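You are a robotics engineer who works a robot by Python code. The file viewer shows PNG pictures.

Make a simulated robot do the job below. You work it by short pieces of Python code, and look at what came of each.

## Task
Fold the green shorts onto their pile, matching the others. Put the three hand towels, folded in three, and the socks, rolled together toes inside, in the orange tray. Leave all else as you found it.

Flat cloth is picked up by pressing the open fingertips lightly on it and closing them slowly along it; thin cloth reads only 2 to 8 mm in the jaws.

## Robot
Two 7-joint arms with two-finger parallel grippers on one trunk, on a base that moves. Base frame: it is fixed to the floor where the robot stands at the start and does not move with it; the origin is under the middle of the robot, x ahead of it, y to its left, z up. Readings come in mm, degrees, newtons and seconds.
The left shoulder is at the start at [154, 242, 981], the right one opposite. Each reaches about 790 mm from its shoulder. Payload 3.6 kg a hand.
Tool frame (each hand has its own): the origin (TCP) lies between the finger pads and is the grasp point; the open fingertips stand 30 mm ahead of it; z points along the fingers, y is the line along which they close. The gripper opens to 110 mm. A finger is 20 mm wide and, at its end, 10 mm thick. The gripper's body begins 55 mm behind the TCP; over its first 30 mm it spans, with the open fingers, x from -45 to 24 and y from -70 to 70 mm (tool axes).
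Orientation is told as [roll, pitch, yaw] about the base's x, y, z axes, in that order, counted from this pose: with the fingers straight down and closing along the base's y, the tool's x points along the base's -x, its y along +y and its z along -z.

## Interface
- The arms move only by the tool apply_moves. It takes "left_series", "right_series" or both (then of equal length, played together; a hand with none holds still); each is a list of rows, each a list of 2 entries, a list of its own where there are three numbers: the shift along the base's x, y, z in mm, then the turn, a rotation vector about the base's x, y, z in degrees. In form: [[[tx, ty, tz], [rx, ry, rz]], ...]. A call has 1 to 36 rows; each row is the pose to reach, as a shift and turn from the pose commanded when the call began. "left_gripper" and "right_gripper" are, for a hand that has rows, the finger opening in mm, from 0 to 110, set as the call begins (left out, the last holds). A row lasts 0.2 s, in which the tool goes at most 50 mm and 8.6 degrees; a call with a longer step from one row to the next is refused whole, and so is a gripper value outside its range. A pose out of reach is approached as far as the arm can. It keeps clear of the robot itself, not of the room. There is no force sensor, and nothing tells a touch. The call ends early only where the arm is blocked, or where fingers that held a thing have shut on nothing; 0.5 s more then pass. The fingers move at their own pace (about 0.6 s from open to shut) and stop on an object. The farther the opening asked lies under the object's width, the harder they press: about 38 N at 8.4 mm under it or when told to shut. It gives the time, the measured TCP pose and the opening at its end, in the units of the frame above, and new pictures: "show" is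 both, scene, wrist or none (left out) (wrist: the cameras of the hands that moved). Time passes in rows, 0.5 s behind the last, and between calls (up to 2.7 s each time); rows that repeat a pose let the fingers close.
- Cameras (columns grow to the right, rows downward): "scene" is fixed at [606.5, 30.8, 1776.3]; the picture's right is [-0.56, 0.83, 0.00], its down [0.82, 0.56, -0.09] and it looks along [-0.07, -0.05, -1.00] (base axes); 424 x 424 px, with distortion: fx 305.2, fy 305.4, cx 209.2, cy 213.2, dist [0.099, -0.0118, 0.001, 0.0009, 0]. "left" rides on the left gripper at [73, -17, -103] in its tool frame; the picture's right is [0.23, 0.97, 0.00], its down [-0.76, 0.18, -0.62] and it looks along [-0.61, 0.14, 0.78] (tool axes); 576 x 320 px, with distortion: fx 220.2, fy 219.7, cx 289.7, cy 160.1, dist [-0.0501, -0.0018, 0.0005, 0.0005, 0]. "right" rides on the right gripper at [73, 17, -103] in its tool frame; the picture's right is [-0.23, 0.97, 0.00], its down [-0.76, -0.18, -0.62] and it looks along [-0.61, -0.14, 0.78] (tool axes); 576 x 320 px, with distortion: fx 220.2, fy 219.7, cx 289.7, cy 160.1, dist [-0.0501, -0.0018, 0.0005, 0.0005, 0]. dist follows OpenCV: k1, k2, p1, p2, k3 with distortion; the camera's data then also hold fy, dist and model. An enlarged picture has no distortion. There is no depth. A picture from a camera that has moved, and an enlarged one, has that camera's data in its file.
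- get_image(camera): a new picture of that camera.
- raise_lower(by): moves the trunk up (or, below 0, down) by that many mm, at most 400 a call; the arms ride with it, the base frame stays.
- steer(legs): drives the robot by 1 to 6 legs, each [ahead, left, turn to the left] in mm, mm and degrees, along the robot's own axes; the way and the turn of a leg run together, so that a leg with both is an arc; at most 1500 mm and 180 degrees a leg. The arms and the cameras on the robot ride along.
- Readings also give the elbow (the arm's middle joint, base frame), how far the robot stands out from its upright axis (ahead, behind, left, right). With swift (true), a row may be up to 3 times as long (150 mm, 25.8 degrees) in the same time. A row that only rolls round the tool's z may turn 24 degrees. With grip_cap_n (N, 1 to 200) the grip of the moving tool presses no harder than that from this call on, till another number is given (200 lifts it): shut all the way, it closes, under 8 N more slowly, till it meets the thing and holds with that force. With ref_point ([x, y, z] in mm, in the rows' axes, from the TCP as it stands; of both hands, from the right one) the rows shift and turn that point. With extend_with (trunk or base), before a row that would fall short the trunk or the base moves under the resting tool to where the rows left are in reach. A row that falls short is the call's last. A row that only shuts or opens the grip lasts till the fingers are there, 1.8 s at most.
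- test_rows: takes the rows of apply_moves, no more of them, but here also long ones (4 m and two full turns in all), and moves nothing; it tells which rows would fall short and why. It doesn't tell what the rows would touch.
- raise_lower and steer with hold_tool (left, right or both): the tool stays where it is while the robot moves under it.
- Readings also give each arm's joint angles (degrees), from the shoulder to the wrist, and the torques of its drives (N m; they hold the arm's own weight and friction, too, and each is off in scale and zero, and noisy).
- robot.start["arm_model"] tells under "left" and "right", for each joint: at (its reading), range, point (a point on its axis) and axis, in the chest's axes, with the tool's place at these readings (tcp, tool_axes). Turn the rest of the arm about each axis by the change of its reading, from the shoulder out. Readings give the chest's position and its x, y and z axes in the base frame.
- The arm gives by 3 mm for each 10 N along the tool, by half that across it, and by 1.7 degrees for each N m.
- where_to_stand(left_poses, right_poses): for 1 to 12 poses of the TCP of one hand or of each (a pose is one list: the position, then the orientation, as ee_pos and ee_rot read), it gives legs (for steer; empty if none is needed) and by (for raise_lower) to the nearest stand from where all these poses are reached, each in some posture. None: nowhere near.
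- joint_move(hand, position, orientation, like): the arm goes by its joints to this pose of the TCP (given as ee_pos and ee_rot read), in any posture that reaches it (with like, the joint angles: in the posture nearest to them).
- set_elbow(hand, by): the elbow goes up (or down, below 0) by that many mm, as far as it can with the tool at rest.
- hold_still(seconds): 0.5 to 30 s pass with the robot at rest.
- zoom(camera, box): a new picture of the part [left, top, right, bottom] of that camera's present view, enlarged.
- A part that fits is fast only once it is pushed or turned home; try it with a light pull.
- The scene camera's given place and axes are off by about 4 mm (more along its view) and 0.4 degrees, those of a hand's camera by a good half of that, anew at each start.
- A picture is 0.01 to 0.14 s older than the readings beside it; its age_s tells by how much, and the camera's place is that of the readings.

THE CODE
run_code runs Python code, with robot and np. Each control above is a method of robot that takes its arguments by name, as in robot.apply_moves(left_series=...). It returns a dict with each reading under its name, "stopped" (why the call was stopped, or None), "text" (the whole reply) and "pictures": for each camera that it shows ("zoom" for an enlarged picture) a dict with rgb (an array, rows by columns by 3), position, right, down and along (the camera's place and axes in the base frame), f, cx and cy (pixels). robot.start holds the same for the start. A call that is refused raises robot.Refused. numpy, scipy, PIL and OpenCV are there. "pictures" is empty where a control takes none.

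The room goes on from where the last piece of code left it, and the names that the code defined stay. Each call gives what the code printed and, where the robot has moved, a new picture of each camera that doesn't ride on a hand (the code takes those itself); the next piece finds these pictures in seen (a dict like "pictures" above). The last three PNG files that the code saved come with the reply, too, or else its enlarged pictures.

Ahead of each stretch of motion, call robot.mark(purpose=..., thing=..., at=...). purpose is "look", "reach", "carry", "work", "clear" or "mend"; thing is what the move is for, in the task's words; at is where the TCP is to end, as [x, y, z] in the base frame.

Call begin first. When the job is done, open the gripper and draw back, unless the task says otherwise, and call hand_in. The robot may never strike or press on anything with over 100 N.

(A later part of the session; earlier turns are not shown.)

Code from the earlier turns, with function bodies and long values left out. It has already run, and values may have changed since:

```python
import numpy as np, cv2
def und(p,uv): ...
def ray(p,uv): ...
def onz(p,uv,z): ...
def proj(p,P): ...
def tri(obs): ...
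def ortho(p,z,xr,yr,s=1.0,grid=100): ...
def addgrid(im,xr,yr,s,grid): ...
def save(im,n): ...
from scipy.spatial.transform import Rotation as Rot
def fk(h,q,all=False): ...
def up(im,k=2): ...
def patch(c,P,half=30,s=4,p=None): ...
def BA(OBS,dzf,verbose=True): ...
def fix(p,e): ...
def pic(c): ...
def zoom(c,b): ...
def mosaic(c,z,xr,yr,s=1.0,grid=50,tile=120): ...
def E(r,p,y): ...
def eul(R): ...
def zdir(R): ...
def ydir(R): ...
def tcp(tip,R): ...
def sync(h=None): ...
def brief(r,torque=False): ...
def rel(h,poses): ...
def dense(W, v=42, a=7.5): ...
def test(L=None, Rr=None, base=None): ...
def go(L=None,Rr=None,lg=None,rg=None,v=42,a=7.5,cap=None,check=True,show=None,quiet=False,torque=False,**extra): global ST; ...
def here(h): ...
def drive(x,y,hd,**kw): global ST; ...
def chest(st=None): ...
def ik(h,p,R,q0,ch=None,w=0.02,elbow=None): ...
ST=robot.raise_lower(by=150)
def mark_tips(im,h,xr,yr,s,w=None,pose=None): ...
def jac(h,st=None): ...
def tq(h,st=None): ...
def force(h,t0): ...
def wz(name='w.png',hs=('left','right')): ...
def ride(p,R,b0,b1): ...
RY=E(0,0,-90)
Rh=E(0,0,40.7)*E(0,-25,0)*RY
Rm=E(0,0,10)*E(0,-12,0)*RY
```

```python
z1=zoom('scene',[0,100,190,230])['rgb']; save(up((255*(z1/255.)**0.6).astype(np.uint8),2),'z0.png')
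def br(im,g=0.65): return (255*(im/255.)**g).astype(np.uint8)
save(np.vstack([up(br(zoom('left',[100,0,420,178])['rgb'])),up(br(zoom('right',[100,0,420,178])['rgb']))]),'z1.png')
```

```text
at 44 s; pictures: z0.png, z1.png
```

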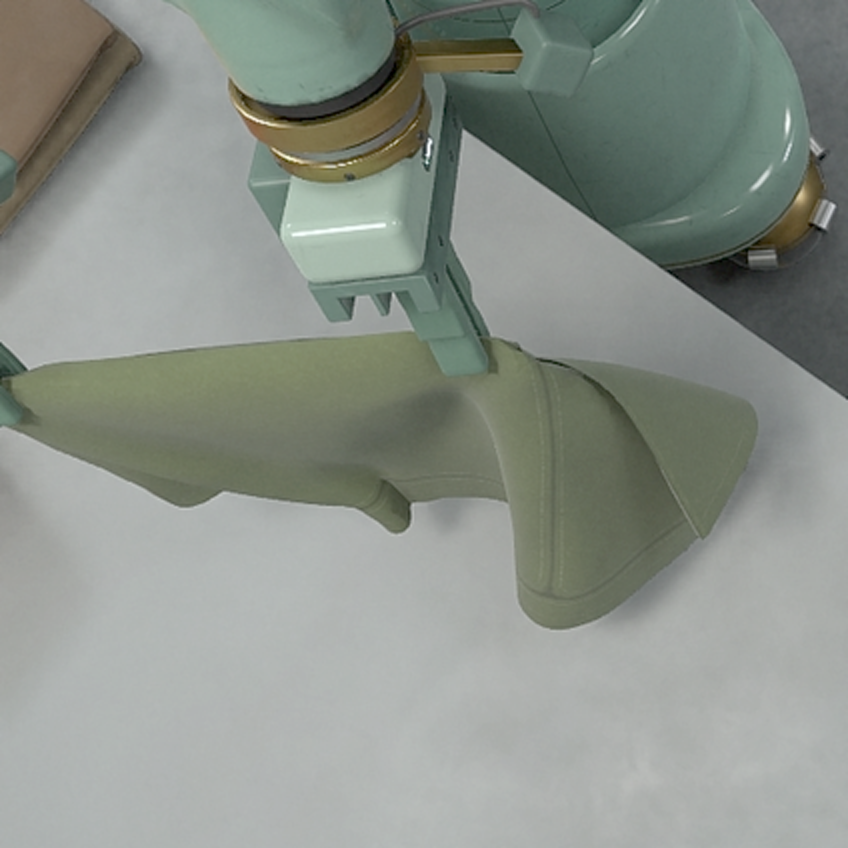

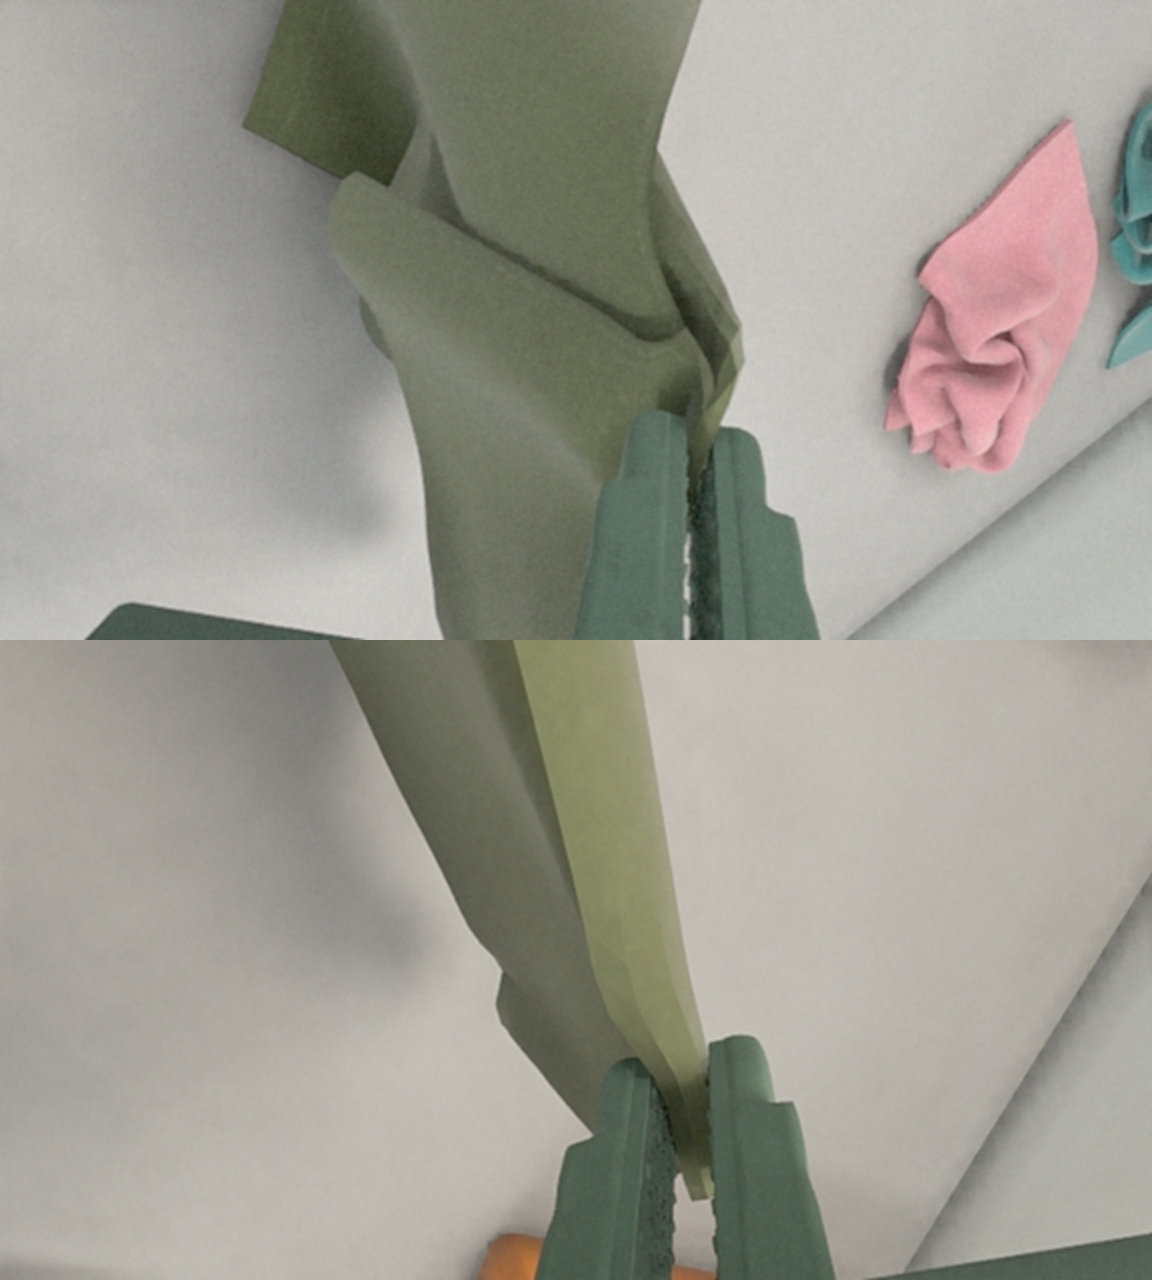

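```python
robot.mark(purpose='mend',thing='green shorts',at=[662,-340,840])
b=ST['robot x, y, heading']
def W(x,y,z,b=None):
    b=b or ST['robot x, y, heading']; return E(0,0,b[2]).apply([x,y,z])+[b[0],b[1],0]
b1=(70,-350,0)
print(test([((590,-237,1215),E(0,-25,0)*RY),((415,-150,1215),E(0,-25,0)*RY),((405,-150,1075),E(0,-15,0)*RY),((530,-245,945),E(0,-8,0)*RY),((665,-340,815),RY)],
           [((590,-463,1215),E(0,-25,0)*RY),((415,-377,1215),E(0,-25,0)*RY),((405,-377,1075),E(0,-15,0)*RY),((530,-472,945),E(0,-8,0)*RY),((665,-567,815),RY)],b1))
print(test([((590,-237,1215),E(0,-25,0)*RY),((415,-150,1215),E(0,-25,0)*RY),((405,-150,1075),E(0,-15,0)*RY),((530,-245,945),E(0,-8,0)*RY),((665,-340,815),RY)],
           [((590,-463,1215),E(0,-25,0)*RY),((415,-377,1215),E(0,-25,0)*RY),((405,-377,1075),E(0,-15,0)*RY),((530,-472,945),E(0,-8,0)*RY),((665,-567,815),RY)],(40,-370,0)))
```

```text
left hand would fall short: row 2 (row 2: joint 1, 5 at its end (1 is at the shoulder); short by 4.0 mm and 0.0 degrees; another posture of the arm reaches the last pose; with extend_with the robot looks for a place from which the rows are in reach)
every row is in reach
at 45 s; pictures: scene
```

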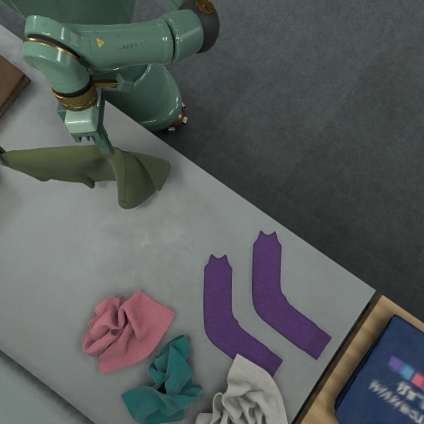

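```python
go([(W(530,113,1215),Rh)],[(W(530,-113,1215),Rh)],v=30)
drive(42,-370,0)
z1=zoom('scene',[0,60,220,280])['rgb']; save(up(br(z1,0.6),2),'z0.png')
wz()
```

```text
t 46.9 stopped None base [185.3, -750.1, 40.7]
  left tip [ 513.  -319.6 1215.1] [24.8, 0.1, -49.4] w 3.6 q [128, 25, -72, 91, 145, -139, 29] 
  right tip [ 660.6 -490.4 1214.7] [25.1, -0.1, -49.6] w 9.7 q [132, 26, -79, 91, -132, 131, -72] 
t 50.1 stopped None base [35.7, -366.2, 0.3]
  left tip [ 567.8 -250.8 1214.6] [24.8, 0.0, -89.4] w 3.6 q [128, 25, -72, 90, 145, -139, 29] 
  right tip [ 569.7 -476.3 1214.7] [25.1, -0.1, -89.7] w 9.9 q [132, 26, -79, 91, -132, 131, -72]
at 51 s; pictures: scene, z0.png, w.png
```

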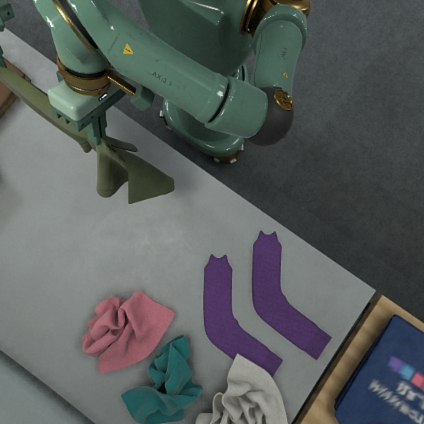

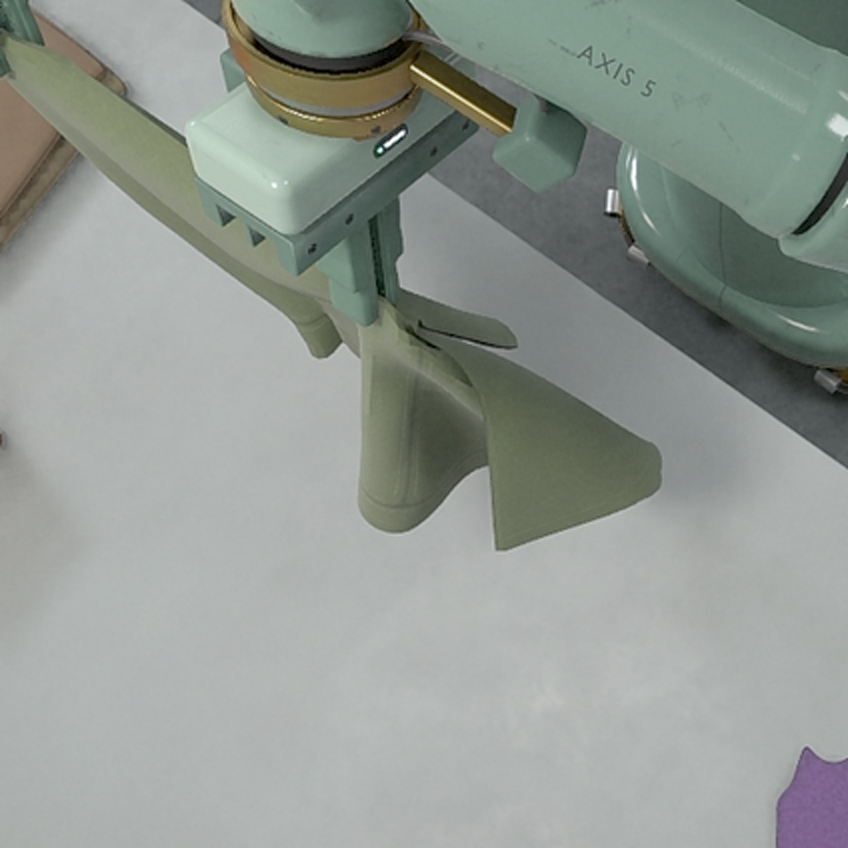

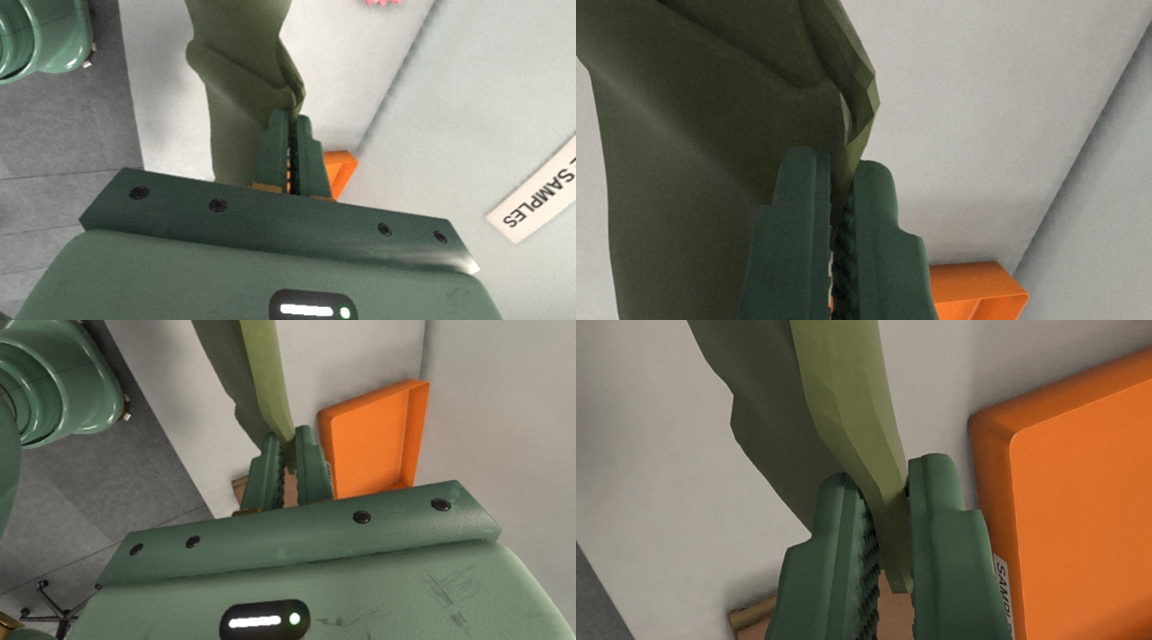

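```python
def pair(pts,dy=-227): return [((x,y,z),R) for (x,y,z),R in pts],[((x,y+dy,z),R) for (x,y,z),R in pts]
L,Rr=pair([((470,-110,1212),E(0,-25,0)*RY),((410,-110,1150),E(0,-20,0)*RY),((372,-170,1040),E(0,-8,0)*RY),((505,-255,925),RY),((640,-340,815),E(0,5,0)*RY)])
go(L,Rr,v=32)
wz()
save(mosaic('scene',803,(300,900),(-700,200),1.3,50,tile=150),'b.png')
```

```text
t 58.8 stopped None base [35.7, -366.2, 0.3]
  left tip [ 639.  -339.9  815.1] [-4.7, 0.1, -90.0] w 3.6 q [89, -2, -85, 42, 115, -106, -12] 
  right tip [ 639.5 -567.6  815.3] [-4.8, -0.2, -89.9] w 9.9 q [88, 27, -86, 65, -130, 106, -85]
at 61 s; pictures: scene, w.png, b.png
```

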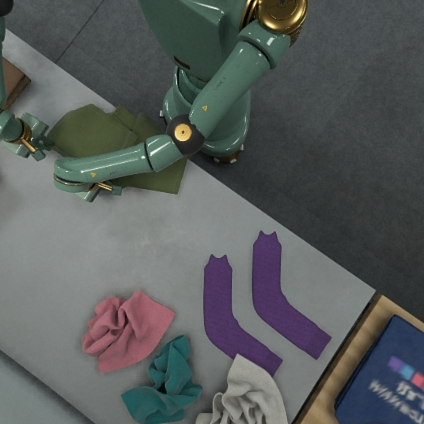

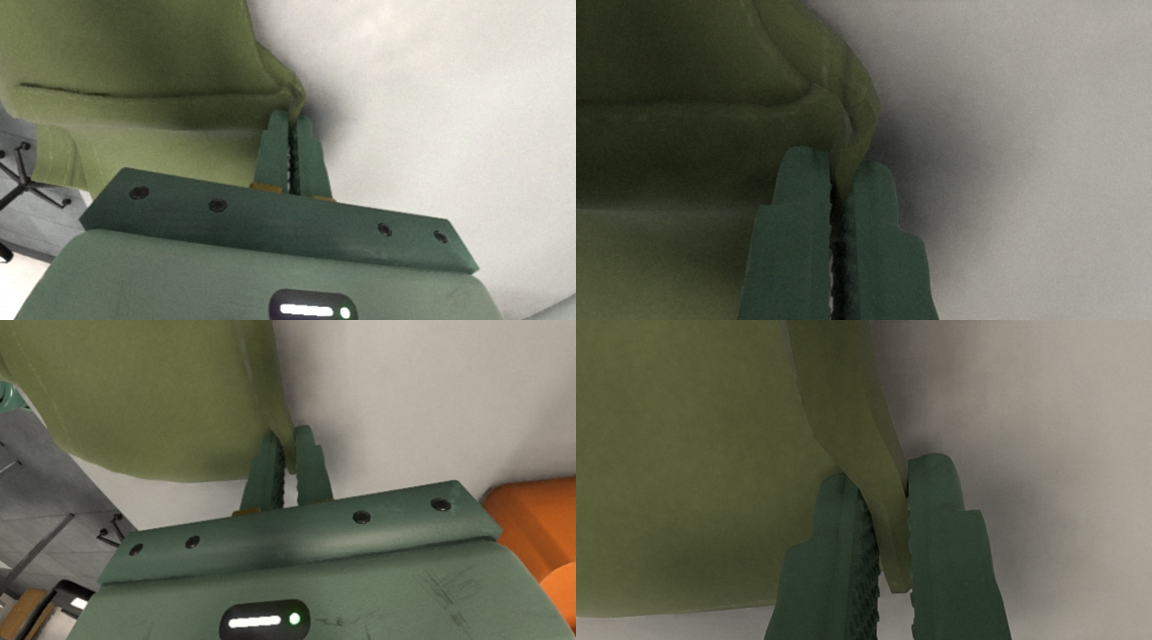

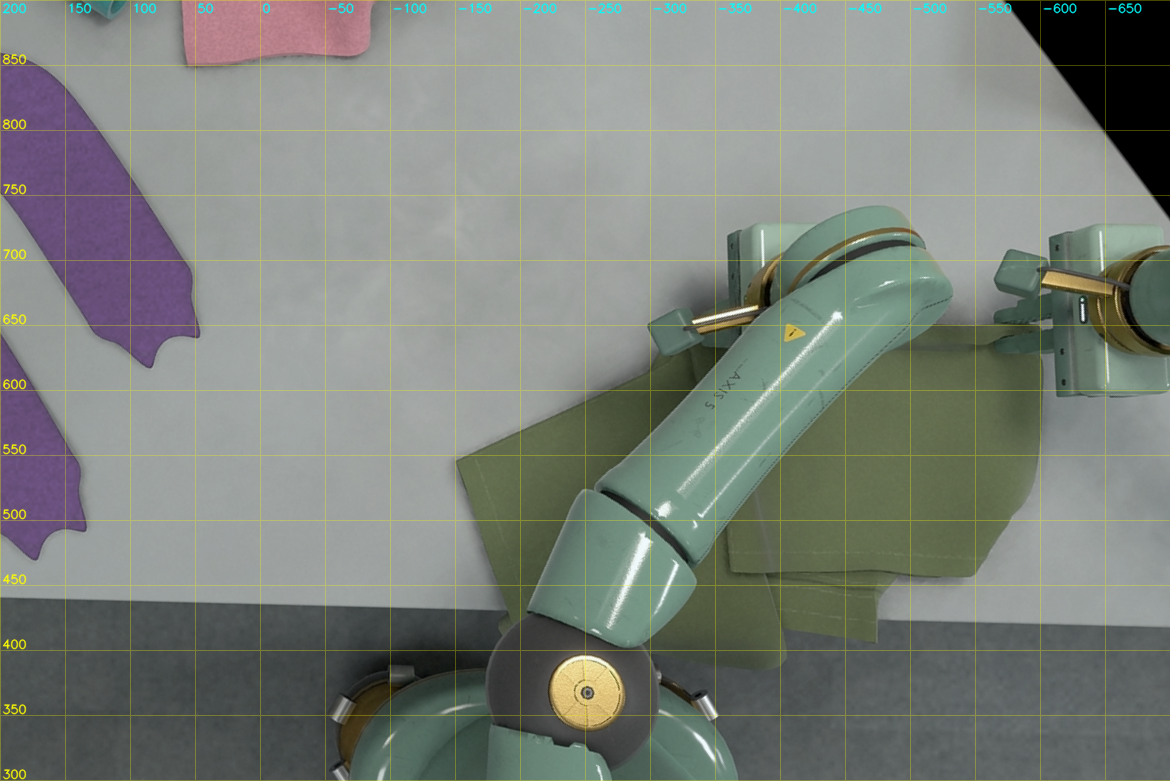

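```python
robot.mark(purpose='clear',thing='green shorts',at=[560,-60,1000])
go([((643,-340,830),RY,10),((630,-320,900),RY),((520,-20,990),RY)],[((643,-567,830),RY,10),((630,-575,900),RY),((520,-660,990),E(0,0,-70))],lg=50,rg=50)
save(mosaic('scene',803,(300,800),(-700,0),2,50,tile=110),'b.png')
save(np.vstack([up(pic('left')['rgb']),up(pic('right')['rgb'])]),'w.png')
```

```text
t 64.2 stopped None base [35.6, -366.2, 0.3]
  left tip [519.6 -20.4 990.9] [0.2, -0.2, -90.2] w 50.3 q [107, 64, -83, 105, 140, -126, -5] 
  right tip [ 519.2 -660.8  990. ] [0.3, -0.1, -70.2] w 49.8 q [109, 60, -86, 109, -125, 123, -102]
at 64 s; pictures: scene, b.png, w.png
```

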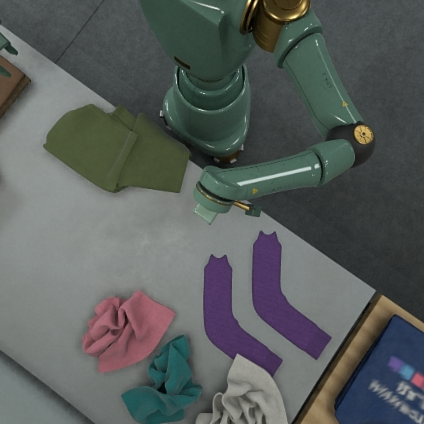

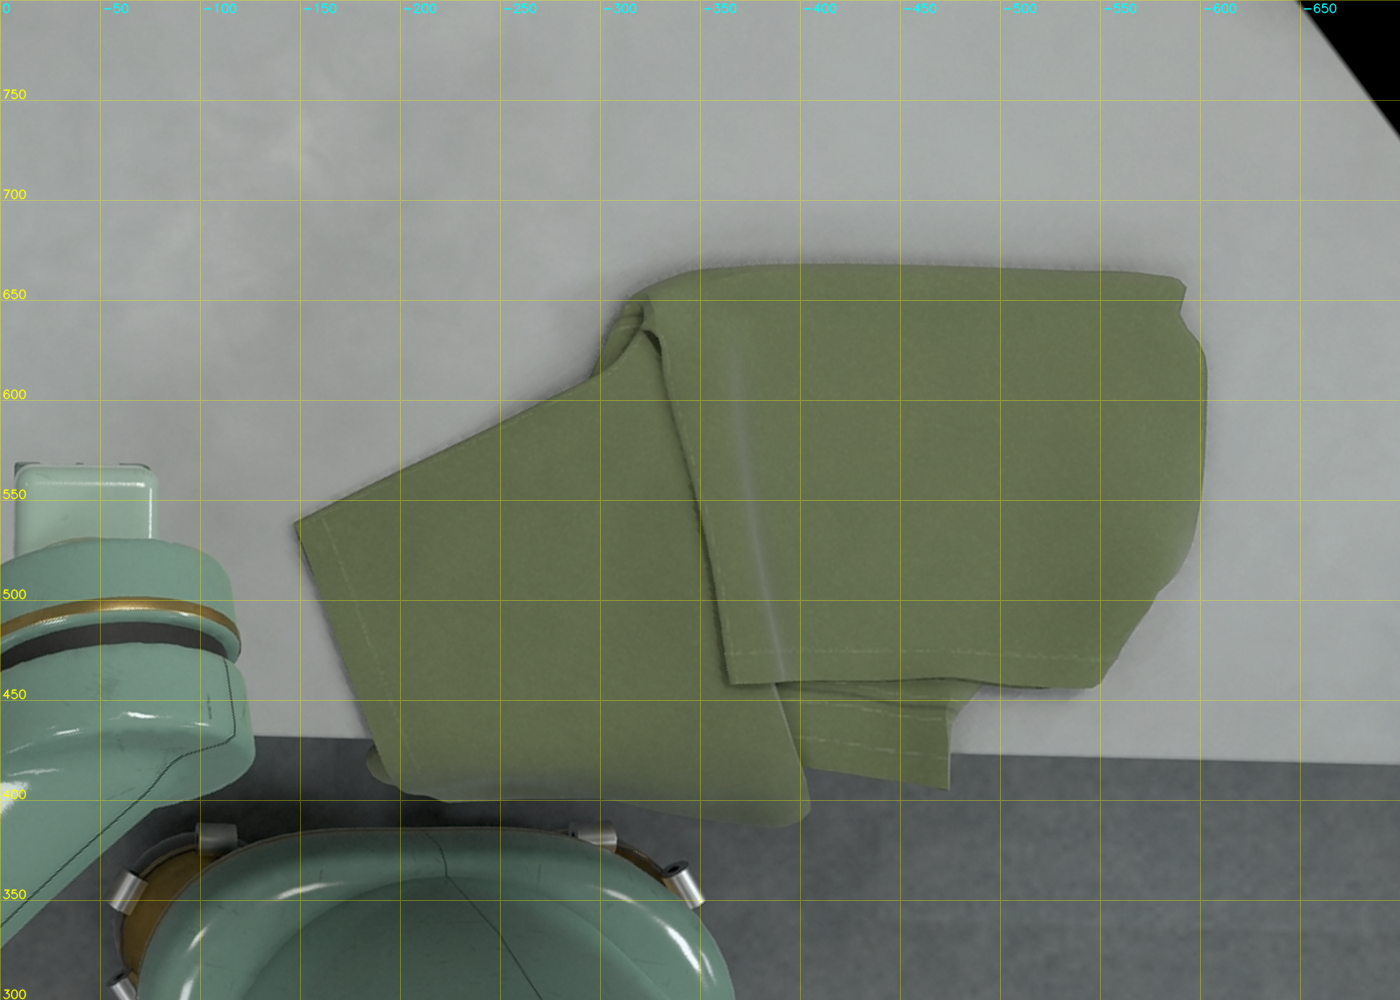

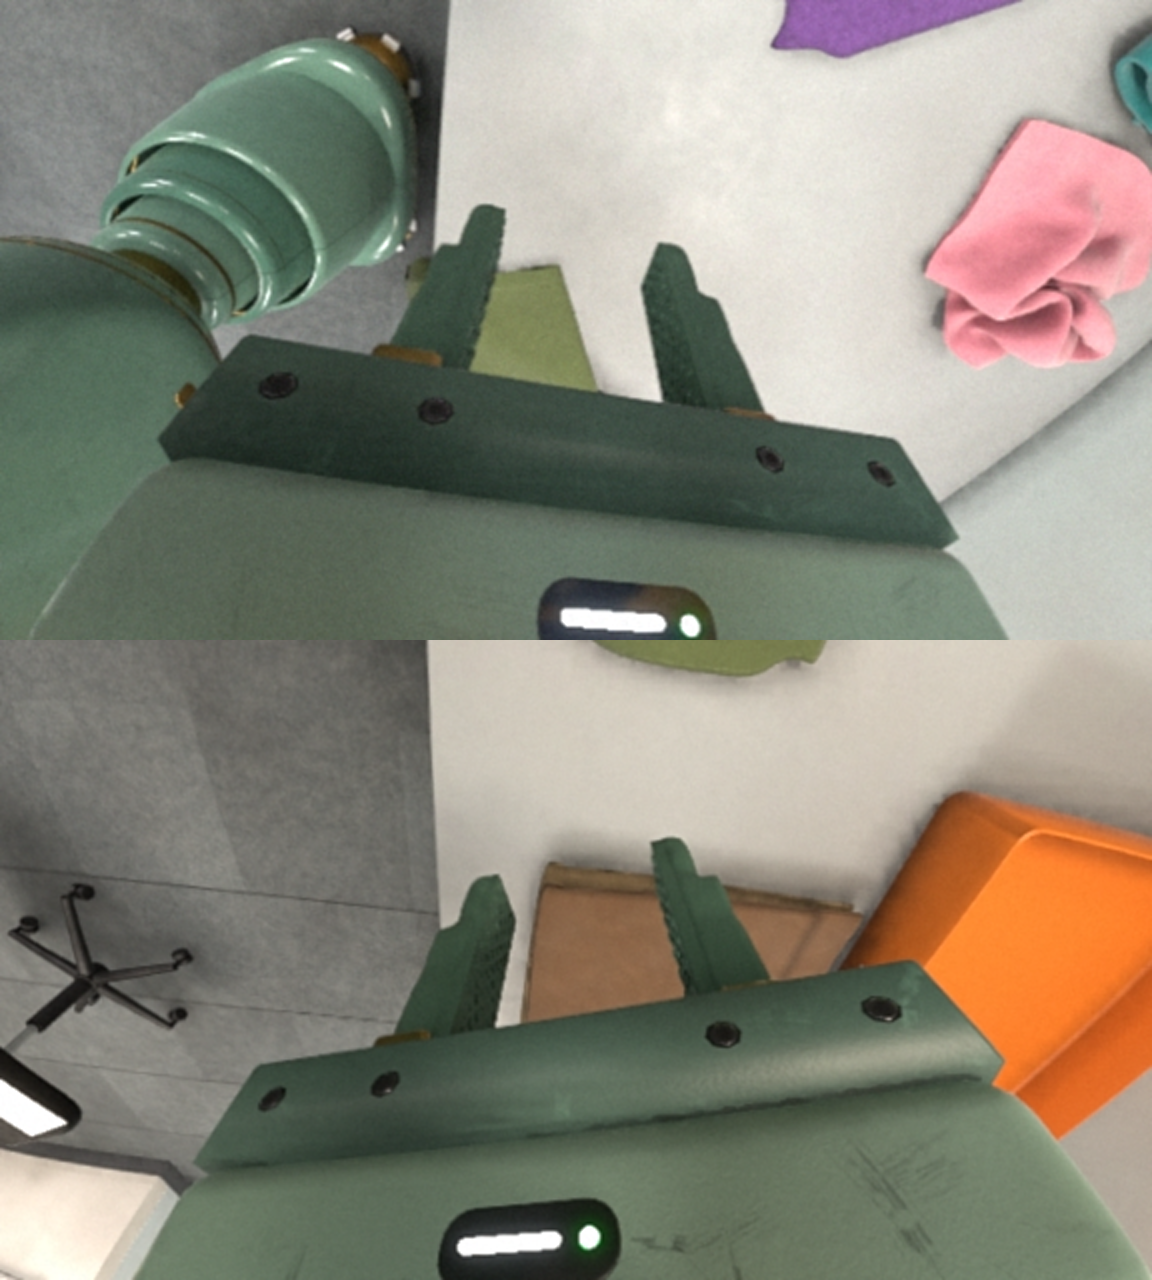

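```python
pl=pic('left'); ps=pic('scene'); print('emblem',tri([(pl,(92,197)),(ps,(183,65))]))
robot.mark(purpose='mend',thing='green shorts',at=[490,-403,830])
RLa=E(-8,0,0)*RY; RRa=E(20,0,0)*RY
print(test([((490,-403,800),RLa),((560,-403,920),RLa),((660,-403,950),RLa),((760,-395,900),RLa),((828,-350,812),RLa)],[((490,-528,802),RRa),((560,-528,920),RRa),((660,-528,950),RRa),((760,-520,900),RRa),((842,-474,812),RRa)],[(36,-366,0)]*3+[(200,-410,0)]*2))
go([((492,-380,880),RLa),((490,-403,825),RLa),((490,-403,800.5),RLa,9)],[((492,-545,880),RRa),((490,-528,827),RRa),((490,-528,802),RRa,9)],lg=44,rg=44,torque=True)
wz()
```

```text
emblem (array([ 190.8, -358.3,  836.7]), array([8.5, 8.5]))
every row is in reach
t 67.5 stopped None base [35.6, -366.2, 0.3]
  left tip [ 489.  -403.5  802.8] [0.0, -8.0, -90.1] w 44.2 q [85, 11, -91, 94, 103, -94, 21] [12.01, -1.67, 5.15, 1.04, -0.08, -0.03, -0.2]
  right tip [ 489.4 -529.3  803.3] [0.0, 19.9, -89.9] w 43.8 q [71, 53, -77, 113, -124, 83, -57] [15.59, 2.78, 4.77, 0.45, -0.03, -0.1, -0.06]
at 68 s; pictures: scene, w.png
```

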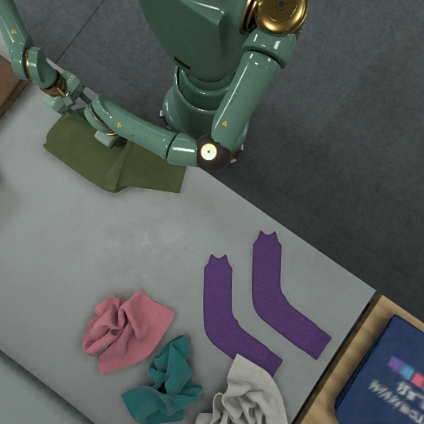

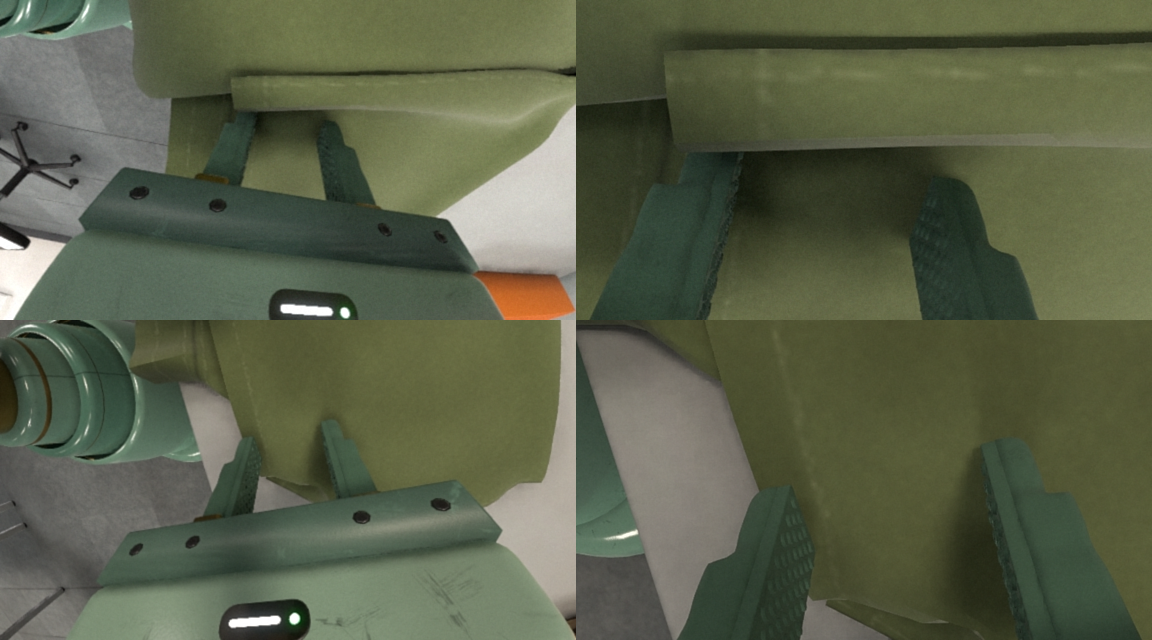

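```python
def pinch(L=None,Rr=None,cap=30,n=1):
    kw={}
    if L: kw['lg']=0
    if Rr: kw['rg']=0
    go([L]*n if L else None,[Rr]*n if Rr else None,cap=7.5,check=False,**kw)
    go([L] if L else None,[Rr] if Rr else None,cap=cap,check=False)
pinch(((490,-403,800.5),RLa),((490,-528,801),RRa))
go([((497,-403,845),RLa,22),((530,-403,900),RLa,30)],[((497,-528,845),RRa,22),((530,-528,900),RRa,30)])
wz()
```

```text
t 69.3 stopped None base [35.7, -366.2, 0.3]
  left tip [ 488.8 -403.8  802.7] [0.0, -8.2, -90.0] w 23.7 q [85, 11, -91, 94, 103, -94, 21] 
  right tip [ 489.3 -528.8  802.5] [-0.1, 20.2, -90.3] w 21.8 q [71, 53, -76, 113, -124, 83, -56] 
t 70.2 stopped None base [35.6, -366.2, 0.3]
  left tip [ 489.  -403.5  802.7] [0.1, -8.3, -90.0] w 3.6 q [85, 11, -91, 94, 102, -94, 21] 
  right tip [ 489.5 -528.6  802.5] [0.2, 20.1, -90.0] w 11.6 q [71, 53, -77, 113, -124, 83, -56] 
t 72.1 stopped None base [35.6, -366.2, 0.3]
  left tip [ 529.4 -403.7  900.3] [0.0, -7.9, -89.9] w 3.6 q [96, 10, -87, 88, 119, -102, 19] 
  right tip [ 529.  -528.2  900.6] [0.1, 20.1, -90.2] w 11.3 q [84, 50, -73, 109, -117, 96, -62]
at 72 s; pictures: scene, w.png
```

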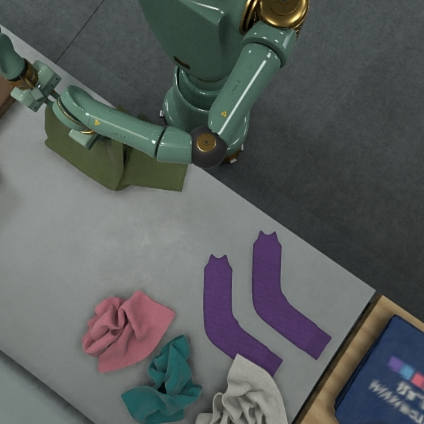

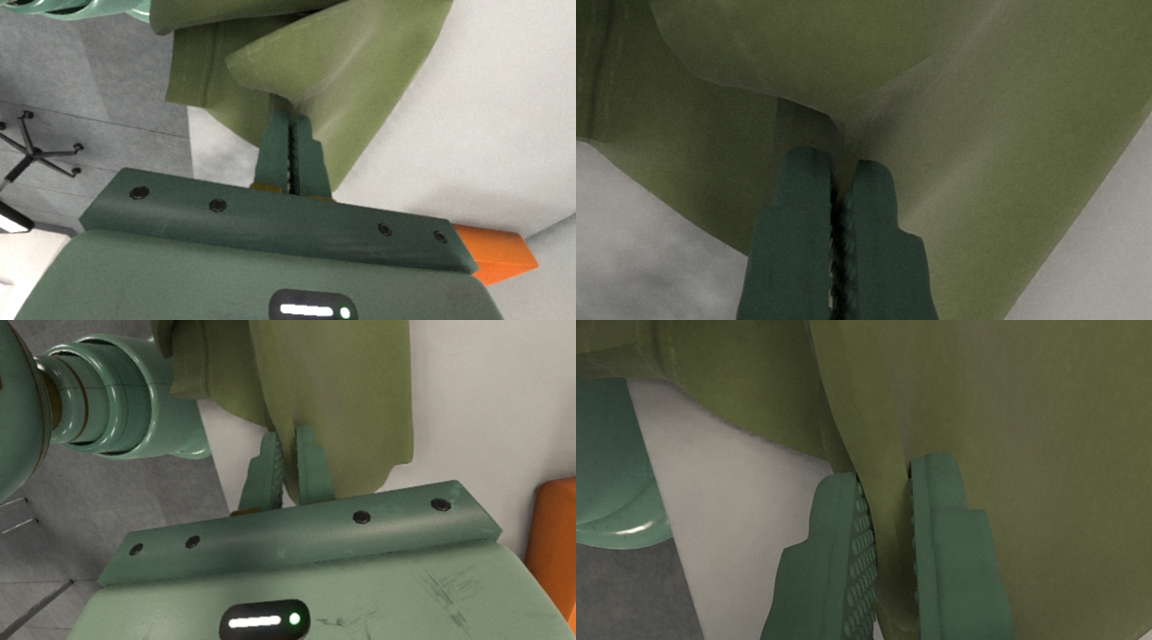

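```python
go([((570,-398,920),RLa)],[((570,-523,920),RRa)],quiet=True)
drive(222,-350,0)
T=E(0,0,7)
go([((795,-368,870),T*RLa),((816,-358,814),T*RLa,20)],[((805,-492,870),T*RRa),((831,-482,816),T*RRa,20)],v=28)
wz()
save(mosaic('scene',803,(300,950),(-700,0),1.6,50,tile=130),'b.png')
```

```text
t 76.3 stopped None base [224.9, -349.2, -0.1]
  left tip [ 755.8 -385.9  920.2] [-0.1, -7.8, -90.2] w 3.6 q [98, 8, -85, 78, 122, -105, 12] 
  right tip [ 755.5 -511.1  920.9] [0.1, 20.1, -90.6] w 11.3 q [89, 45, -74, 98, -116, 99, -68] 
t 78.4 stopped None base [224.7, -349.2, -0.1]
  left tip [ 815.4 -358.   814.3] [0.3, -8.1, -83.0] w 3.6 q [87, 5, -85, 59, 108, -94, -1] 
  right tip [ 830.9 -482.   816.2] [0.0, 19.9, -83.0] w 11.3 q [84, 27, -79, 65, -114, 91, -89]
at 79 s; pictures: scene, w.png, b.png
```

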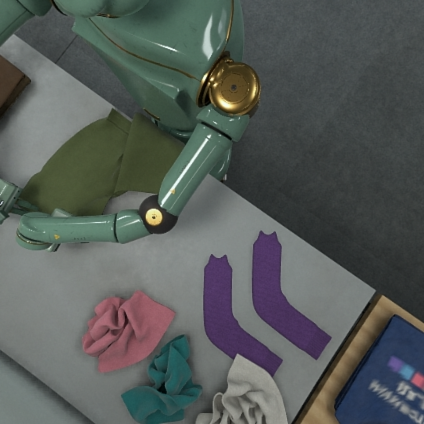

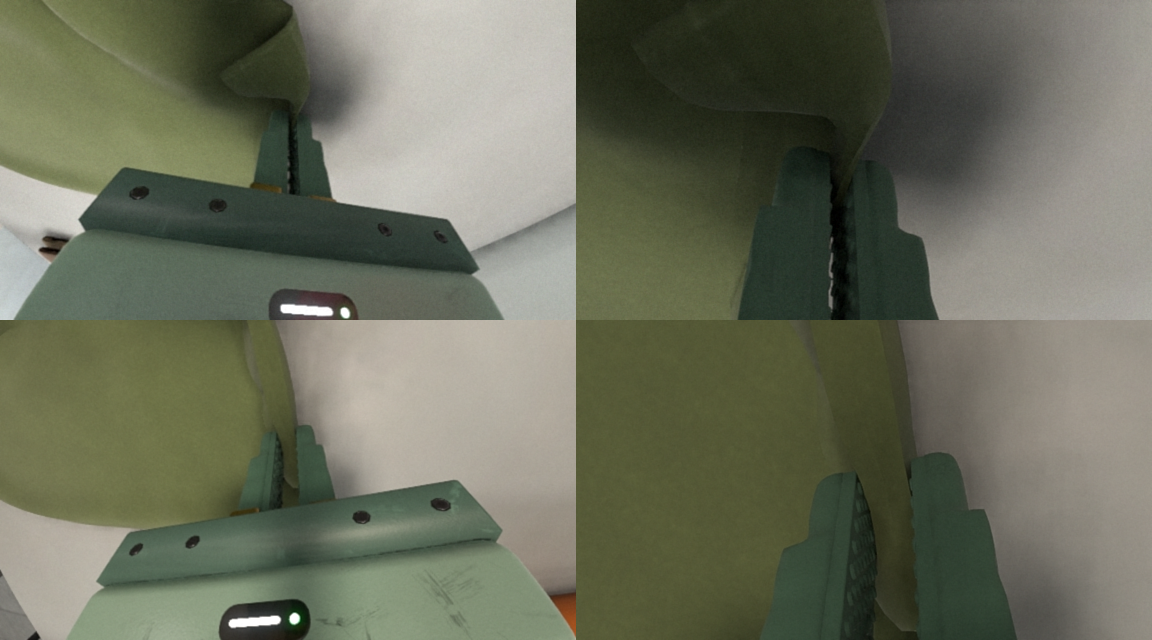

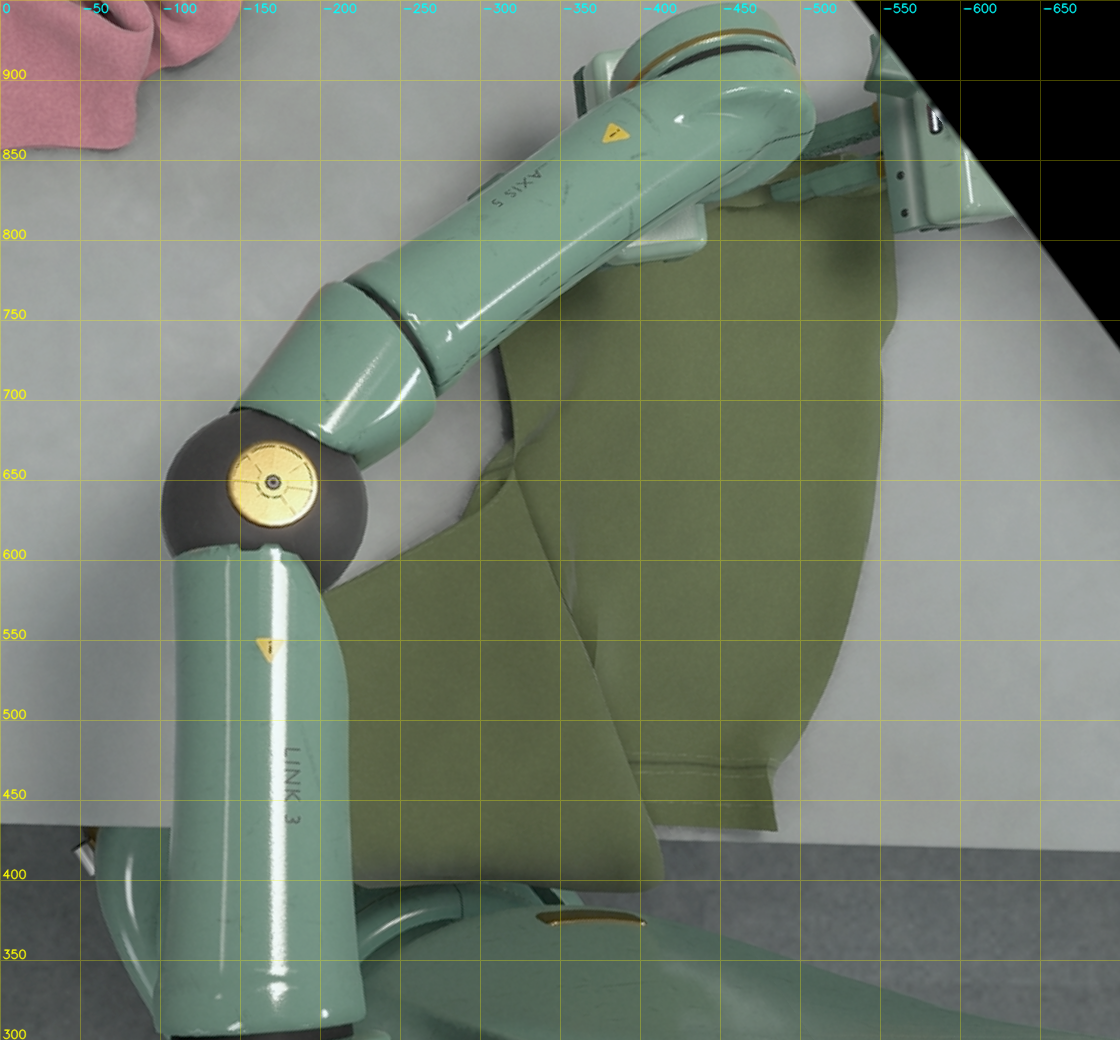

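```python
go([((818,-358,809),T*RLa,8),((880,-350,808),T*E(-6,-6,0)*RY,22),((870,-320,900),T*E(0,-10,0)*RY),((680,-90,980),RY)],[((833,-482,811),T*RRa,8),((893,-475,809),T*E(16,-6,0)*RY,22),((880,-490,900),T*E(10,-10,0)*RY),((690,-680,1000),RY)],lg=50,rg=50)
save(mosaic('scene',802,(350,980),(-700,0),1.6,50,tile=130),'b.png')
```

```text
t 82.0 stopped None base [224.7, -349.2, -0.1]
  left tip [679.9 -89.8 980.2] [0.4, 0.2, -89.8] w 50.3 q [109, 58, -86, 116, 138, -120, 10] 
  right tip [ 689.9 -679.4  999.4] [0.4, 0.1, -90.0] w 50.4 q [114, 65, -90, 110, -124, 123, -87]
at 82 s; pictures: scene, b.png
```

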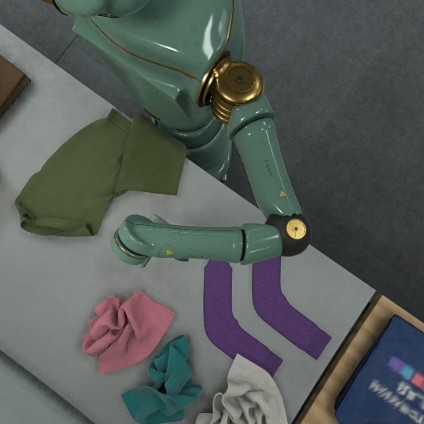

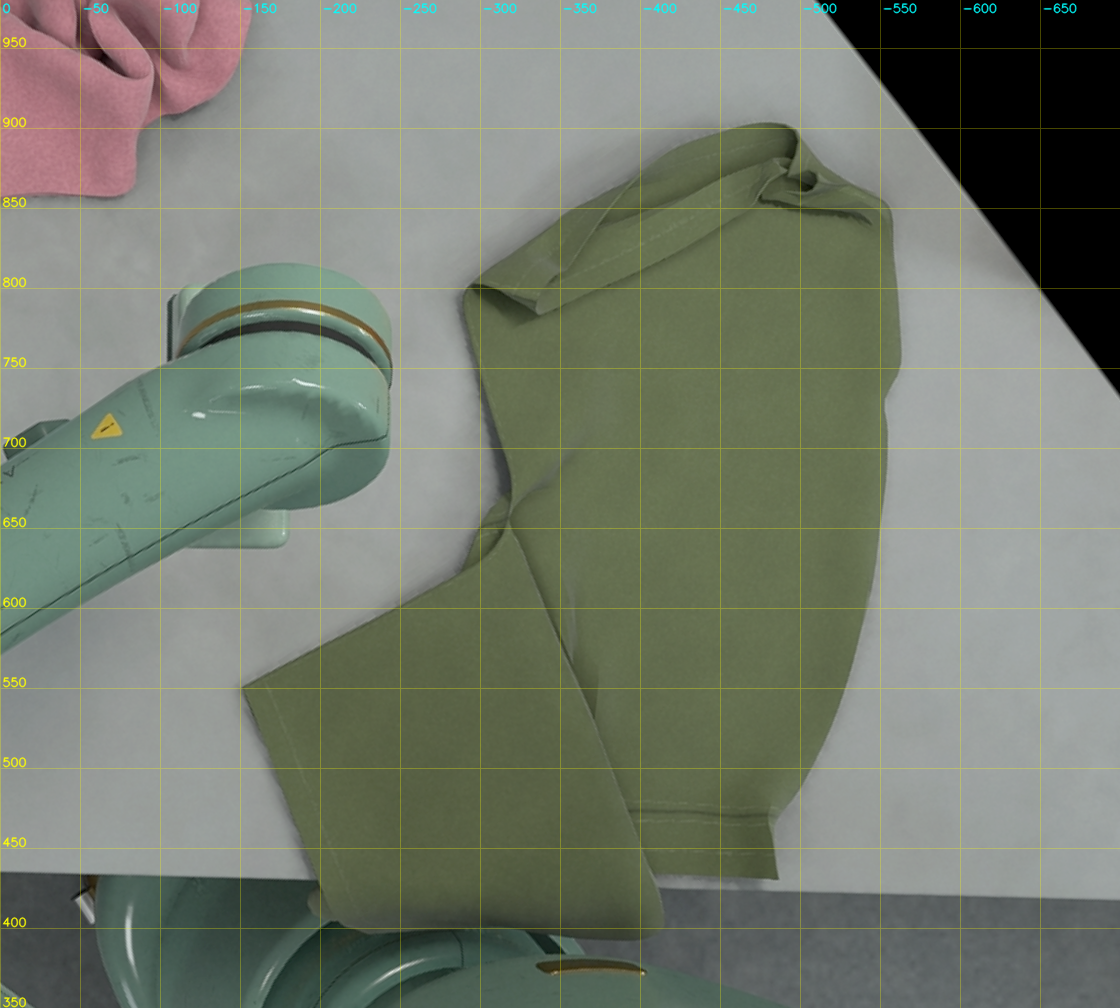

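```python
save(mosaic('scene',806,(740,940),(-600,-260),4,20,tile=66),'b.png')
```

```text
at 82 s; pictures: b.png
```

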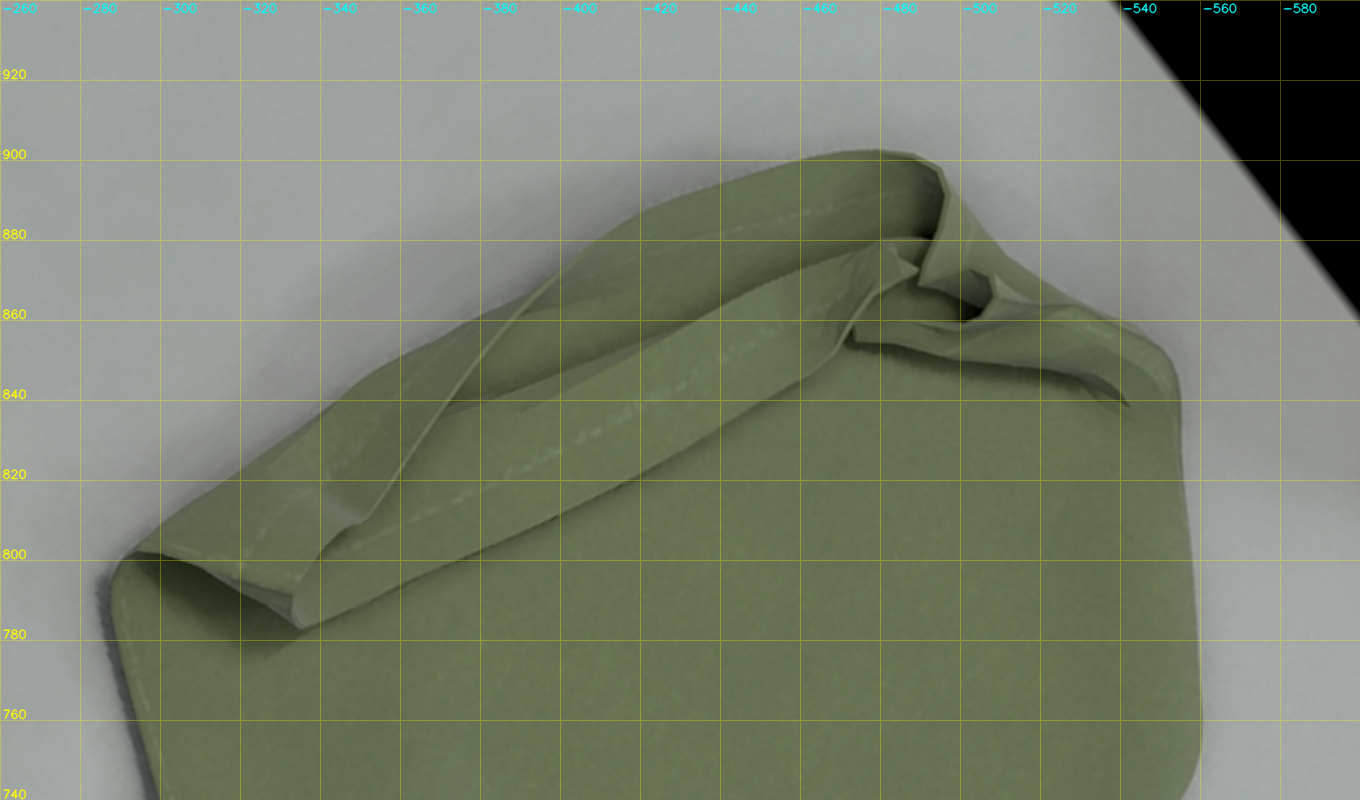

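```python
RB=E(0,0,-69)
go([((535,-170,860),RB),((526,-176,815),RB),((526,-176,798),RB,9)],[((830,-500,900),E(0,-8,0)*RY),((860,-488,865),E(0,-10,0)*RY),((860,-488,860),E(0,-10,0)*RY)],lg=44,rg=30)
save(np.vstack([up(br(zoom('right',[140,10,460,188])['rgb'],0.7)),up(zoom('left',[140,10,460,188])['rgb'])]),'w.png')
```

```text
NOT RUN: left hand would fall short: row 6, 7 (row 6: joint 4 at its end (1 is at the shoulder); short by 18.0 mm and 2.0 degrees; another posture of the arm reaches the last pose; with extend_with the robot looks for a place from which the rows are in reach)
Traceback (most recent call last):
  File "code45", line 3, in <module>
    go([((535,-170,860),RB),((526,-176,815),RB),((526,-176,798),RB,9)],[((830,-500,900),E(0,-8,0)*RY),((860,-488,865),E(0,-10,0)*RY),((860,-488,860),E(0,-10,0)*RY)],lg=44,rg=30)
    ~~^^^^^^^^^^^^^^^^^^^^^^^^^^^^^^^^^^^^^^^^^^^^^^^^^^^^^^^^^^^^^^^^^^^^^^^^^^^^^^^^^^^^^^^^^^^^^^^^^^^^^^^^^^^^^^^^^^^^^^^^^^^^^^^^^^^^^^^^^^^^^^^^^^^^^^^^^^^^^^^^^^^^^^^^^^^
  File "code12", line 59, in go
    if 'fall short' in t: print('NOT RUN:',t); raise RuntimeError('out of reach')
                                               ^^^^^^^^^^^^^^^^^^^^^^^^^^^^^^^^^^
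RuntimeError: out of reach
at 82 s; pictures: scene
```

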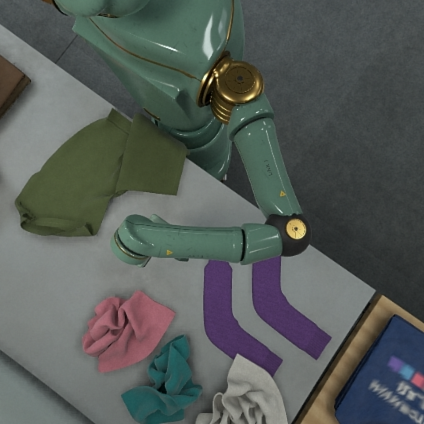

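```python
def lean(yaw,d,ang):
    # hand yawed, wrist leaning toward compass direction d by ang
    ax=np.array([-np.sin(np.radians(d)),np.cos(np.radians(d)),0]); return Rot.from_rotvec(ax*np.radians(ang))*E(0,0,yaw)
RB=lean(-69,-69,14)
go([((560,-175,865),RB),((526,-176,817),RB),((526,-176,800.3),RB,9)],[((830,-500,900),E(0,-8,0)*RY),((860,-488,865),E(0,-10,0)*RY),((860,-488,860),E(0,-10,0)*RY)],lg=44,rg=30)
save(np.vstack([up(br(zoom('right',[140,10,460,188])['rgb'],0.7)),up(zoom('left',[140,10,460,188])['rgb'])]),'w.png')
```

```text
t 84.4 stopped None base [224.7, -349.2, -0.1]
  left tip [ 525.  -176.1  802.6] [-0.1, 13.8, -69.2] w 44.1 q [94, 36, -110, 136, 110, -108, 68] 
  right tip [ 860.  -487.5  859.9] [9.9, 0.0, -90.1] w 30.2 q [94, 23, -89, 72, -132, 96, -69]
at 84 s; pictures: scene, w.png
```

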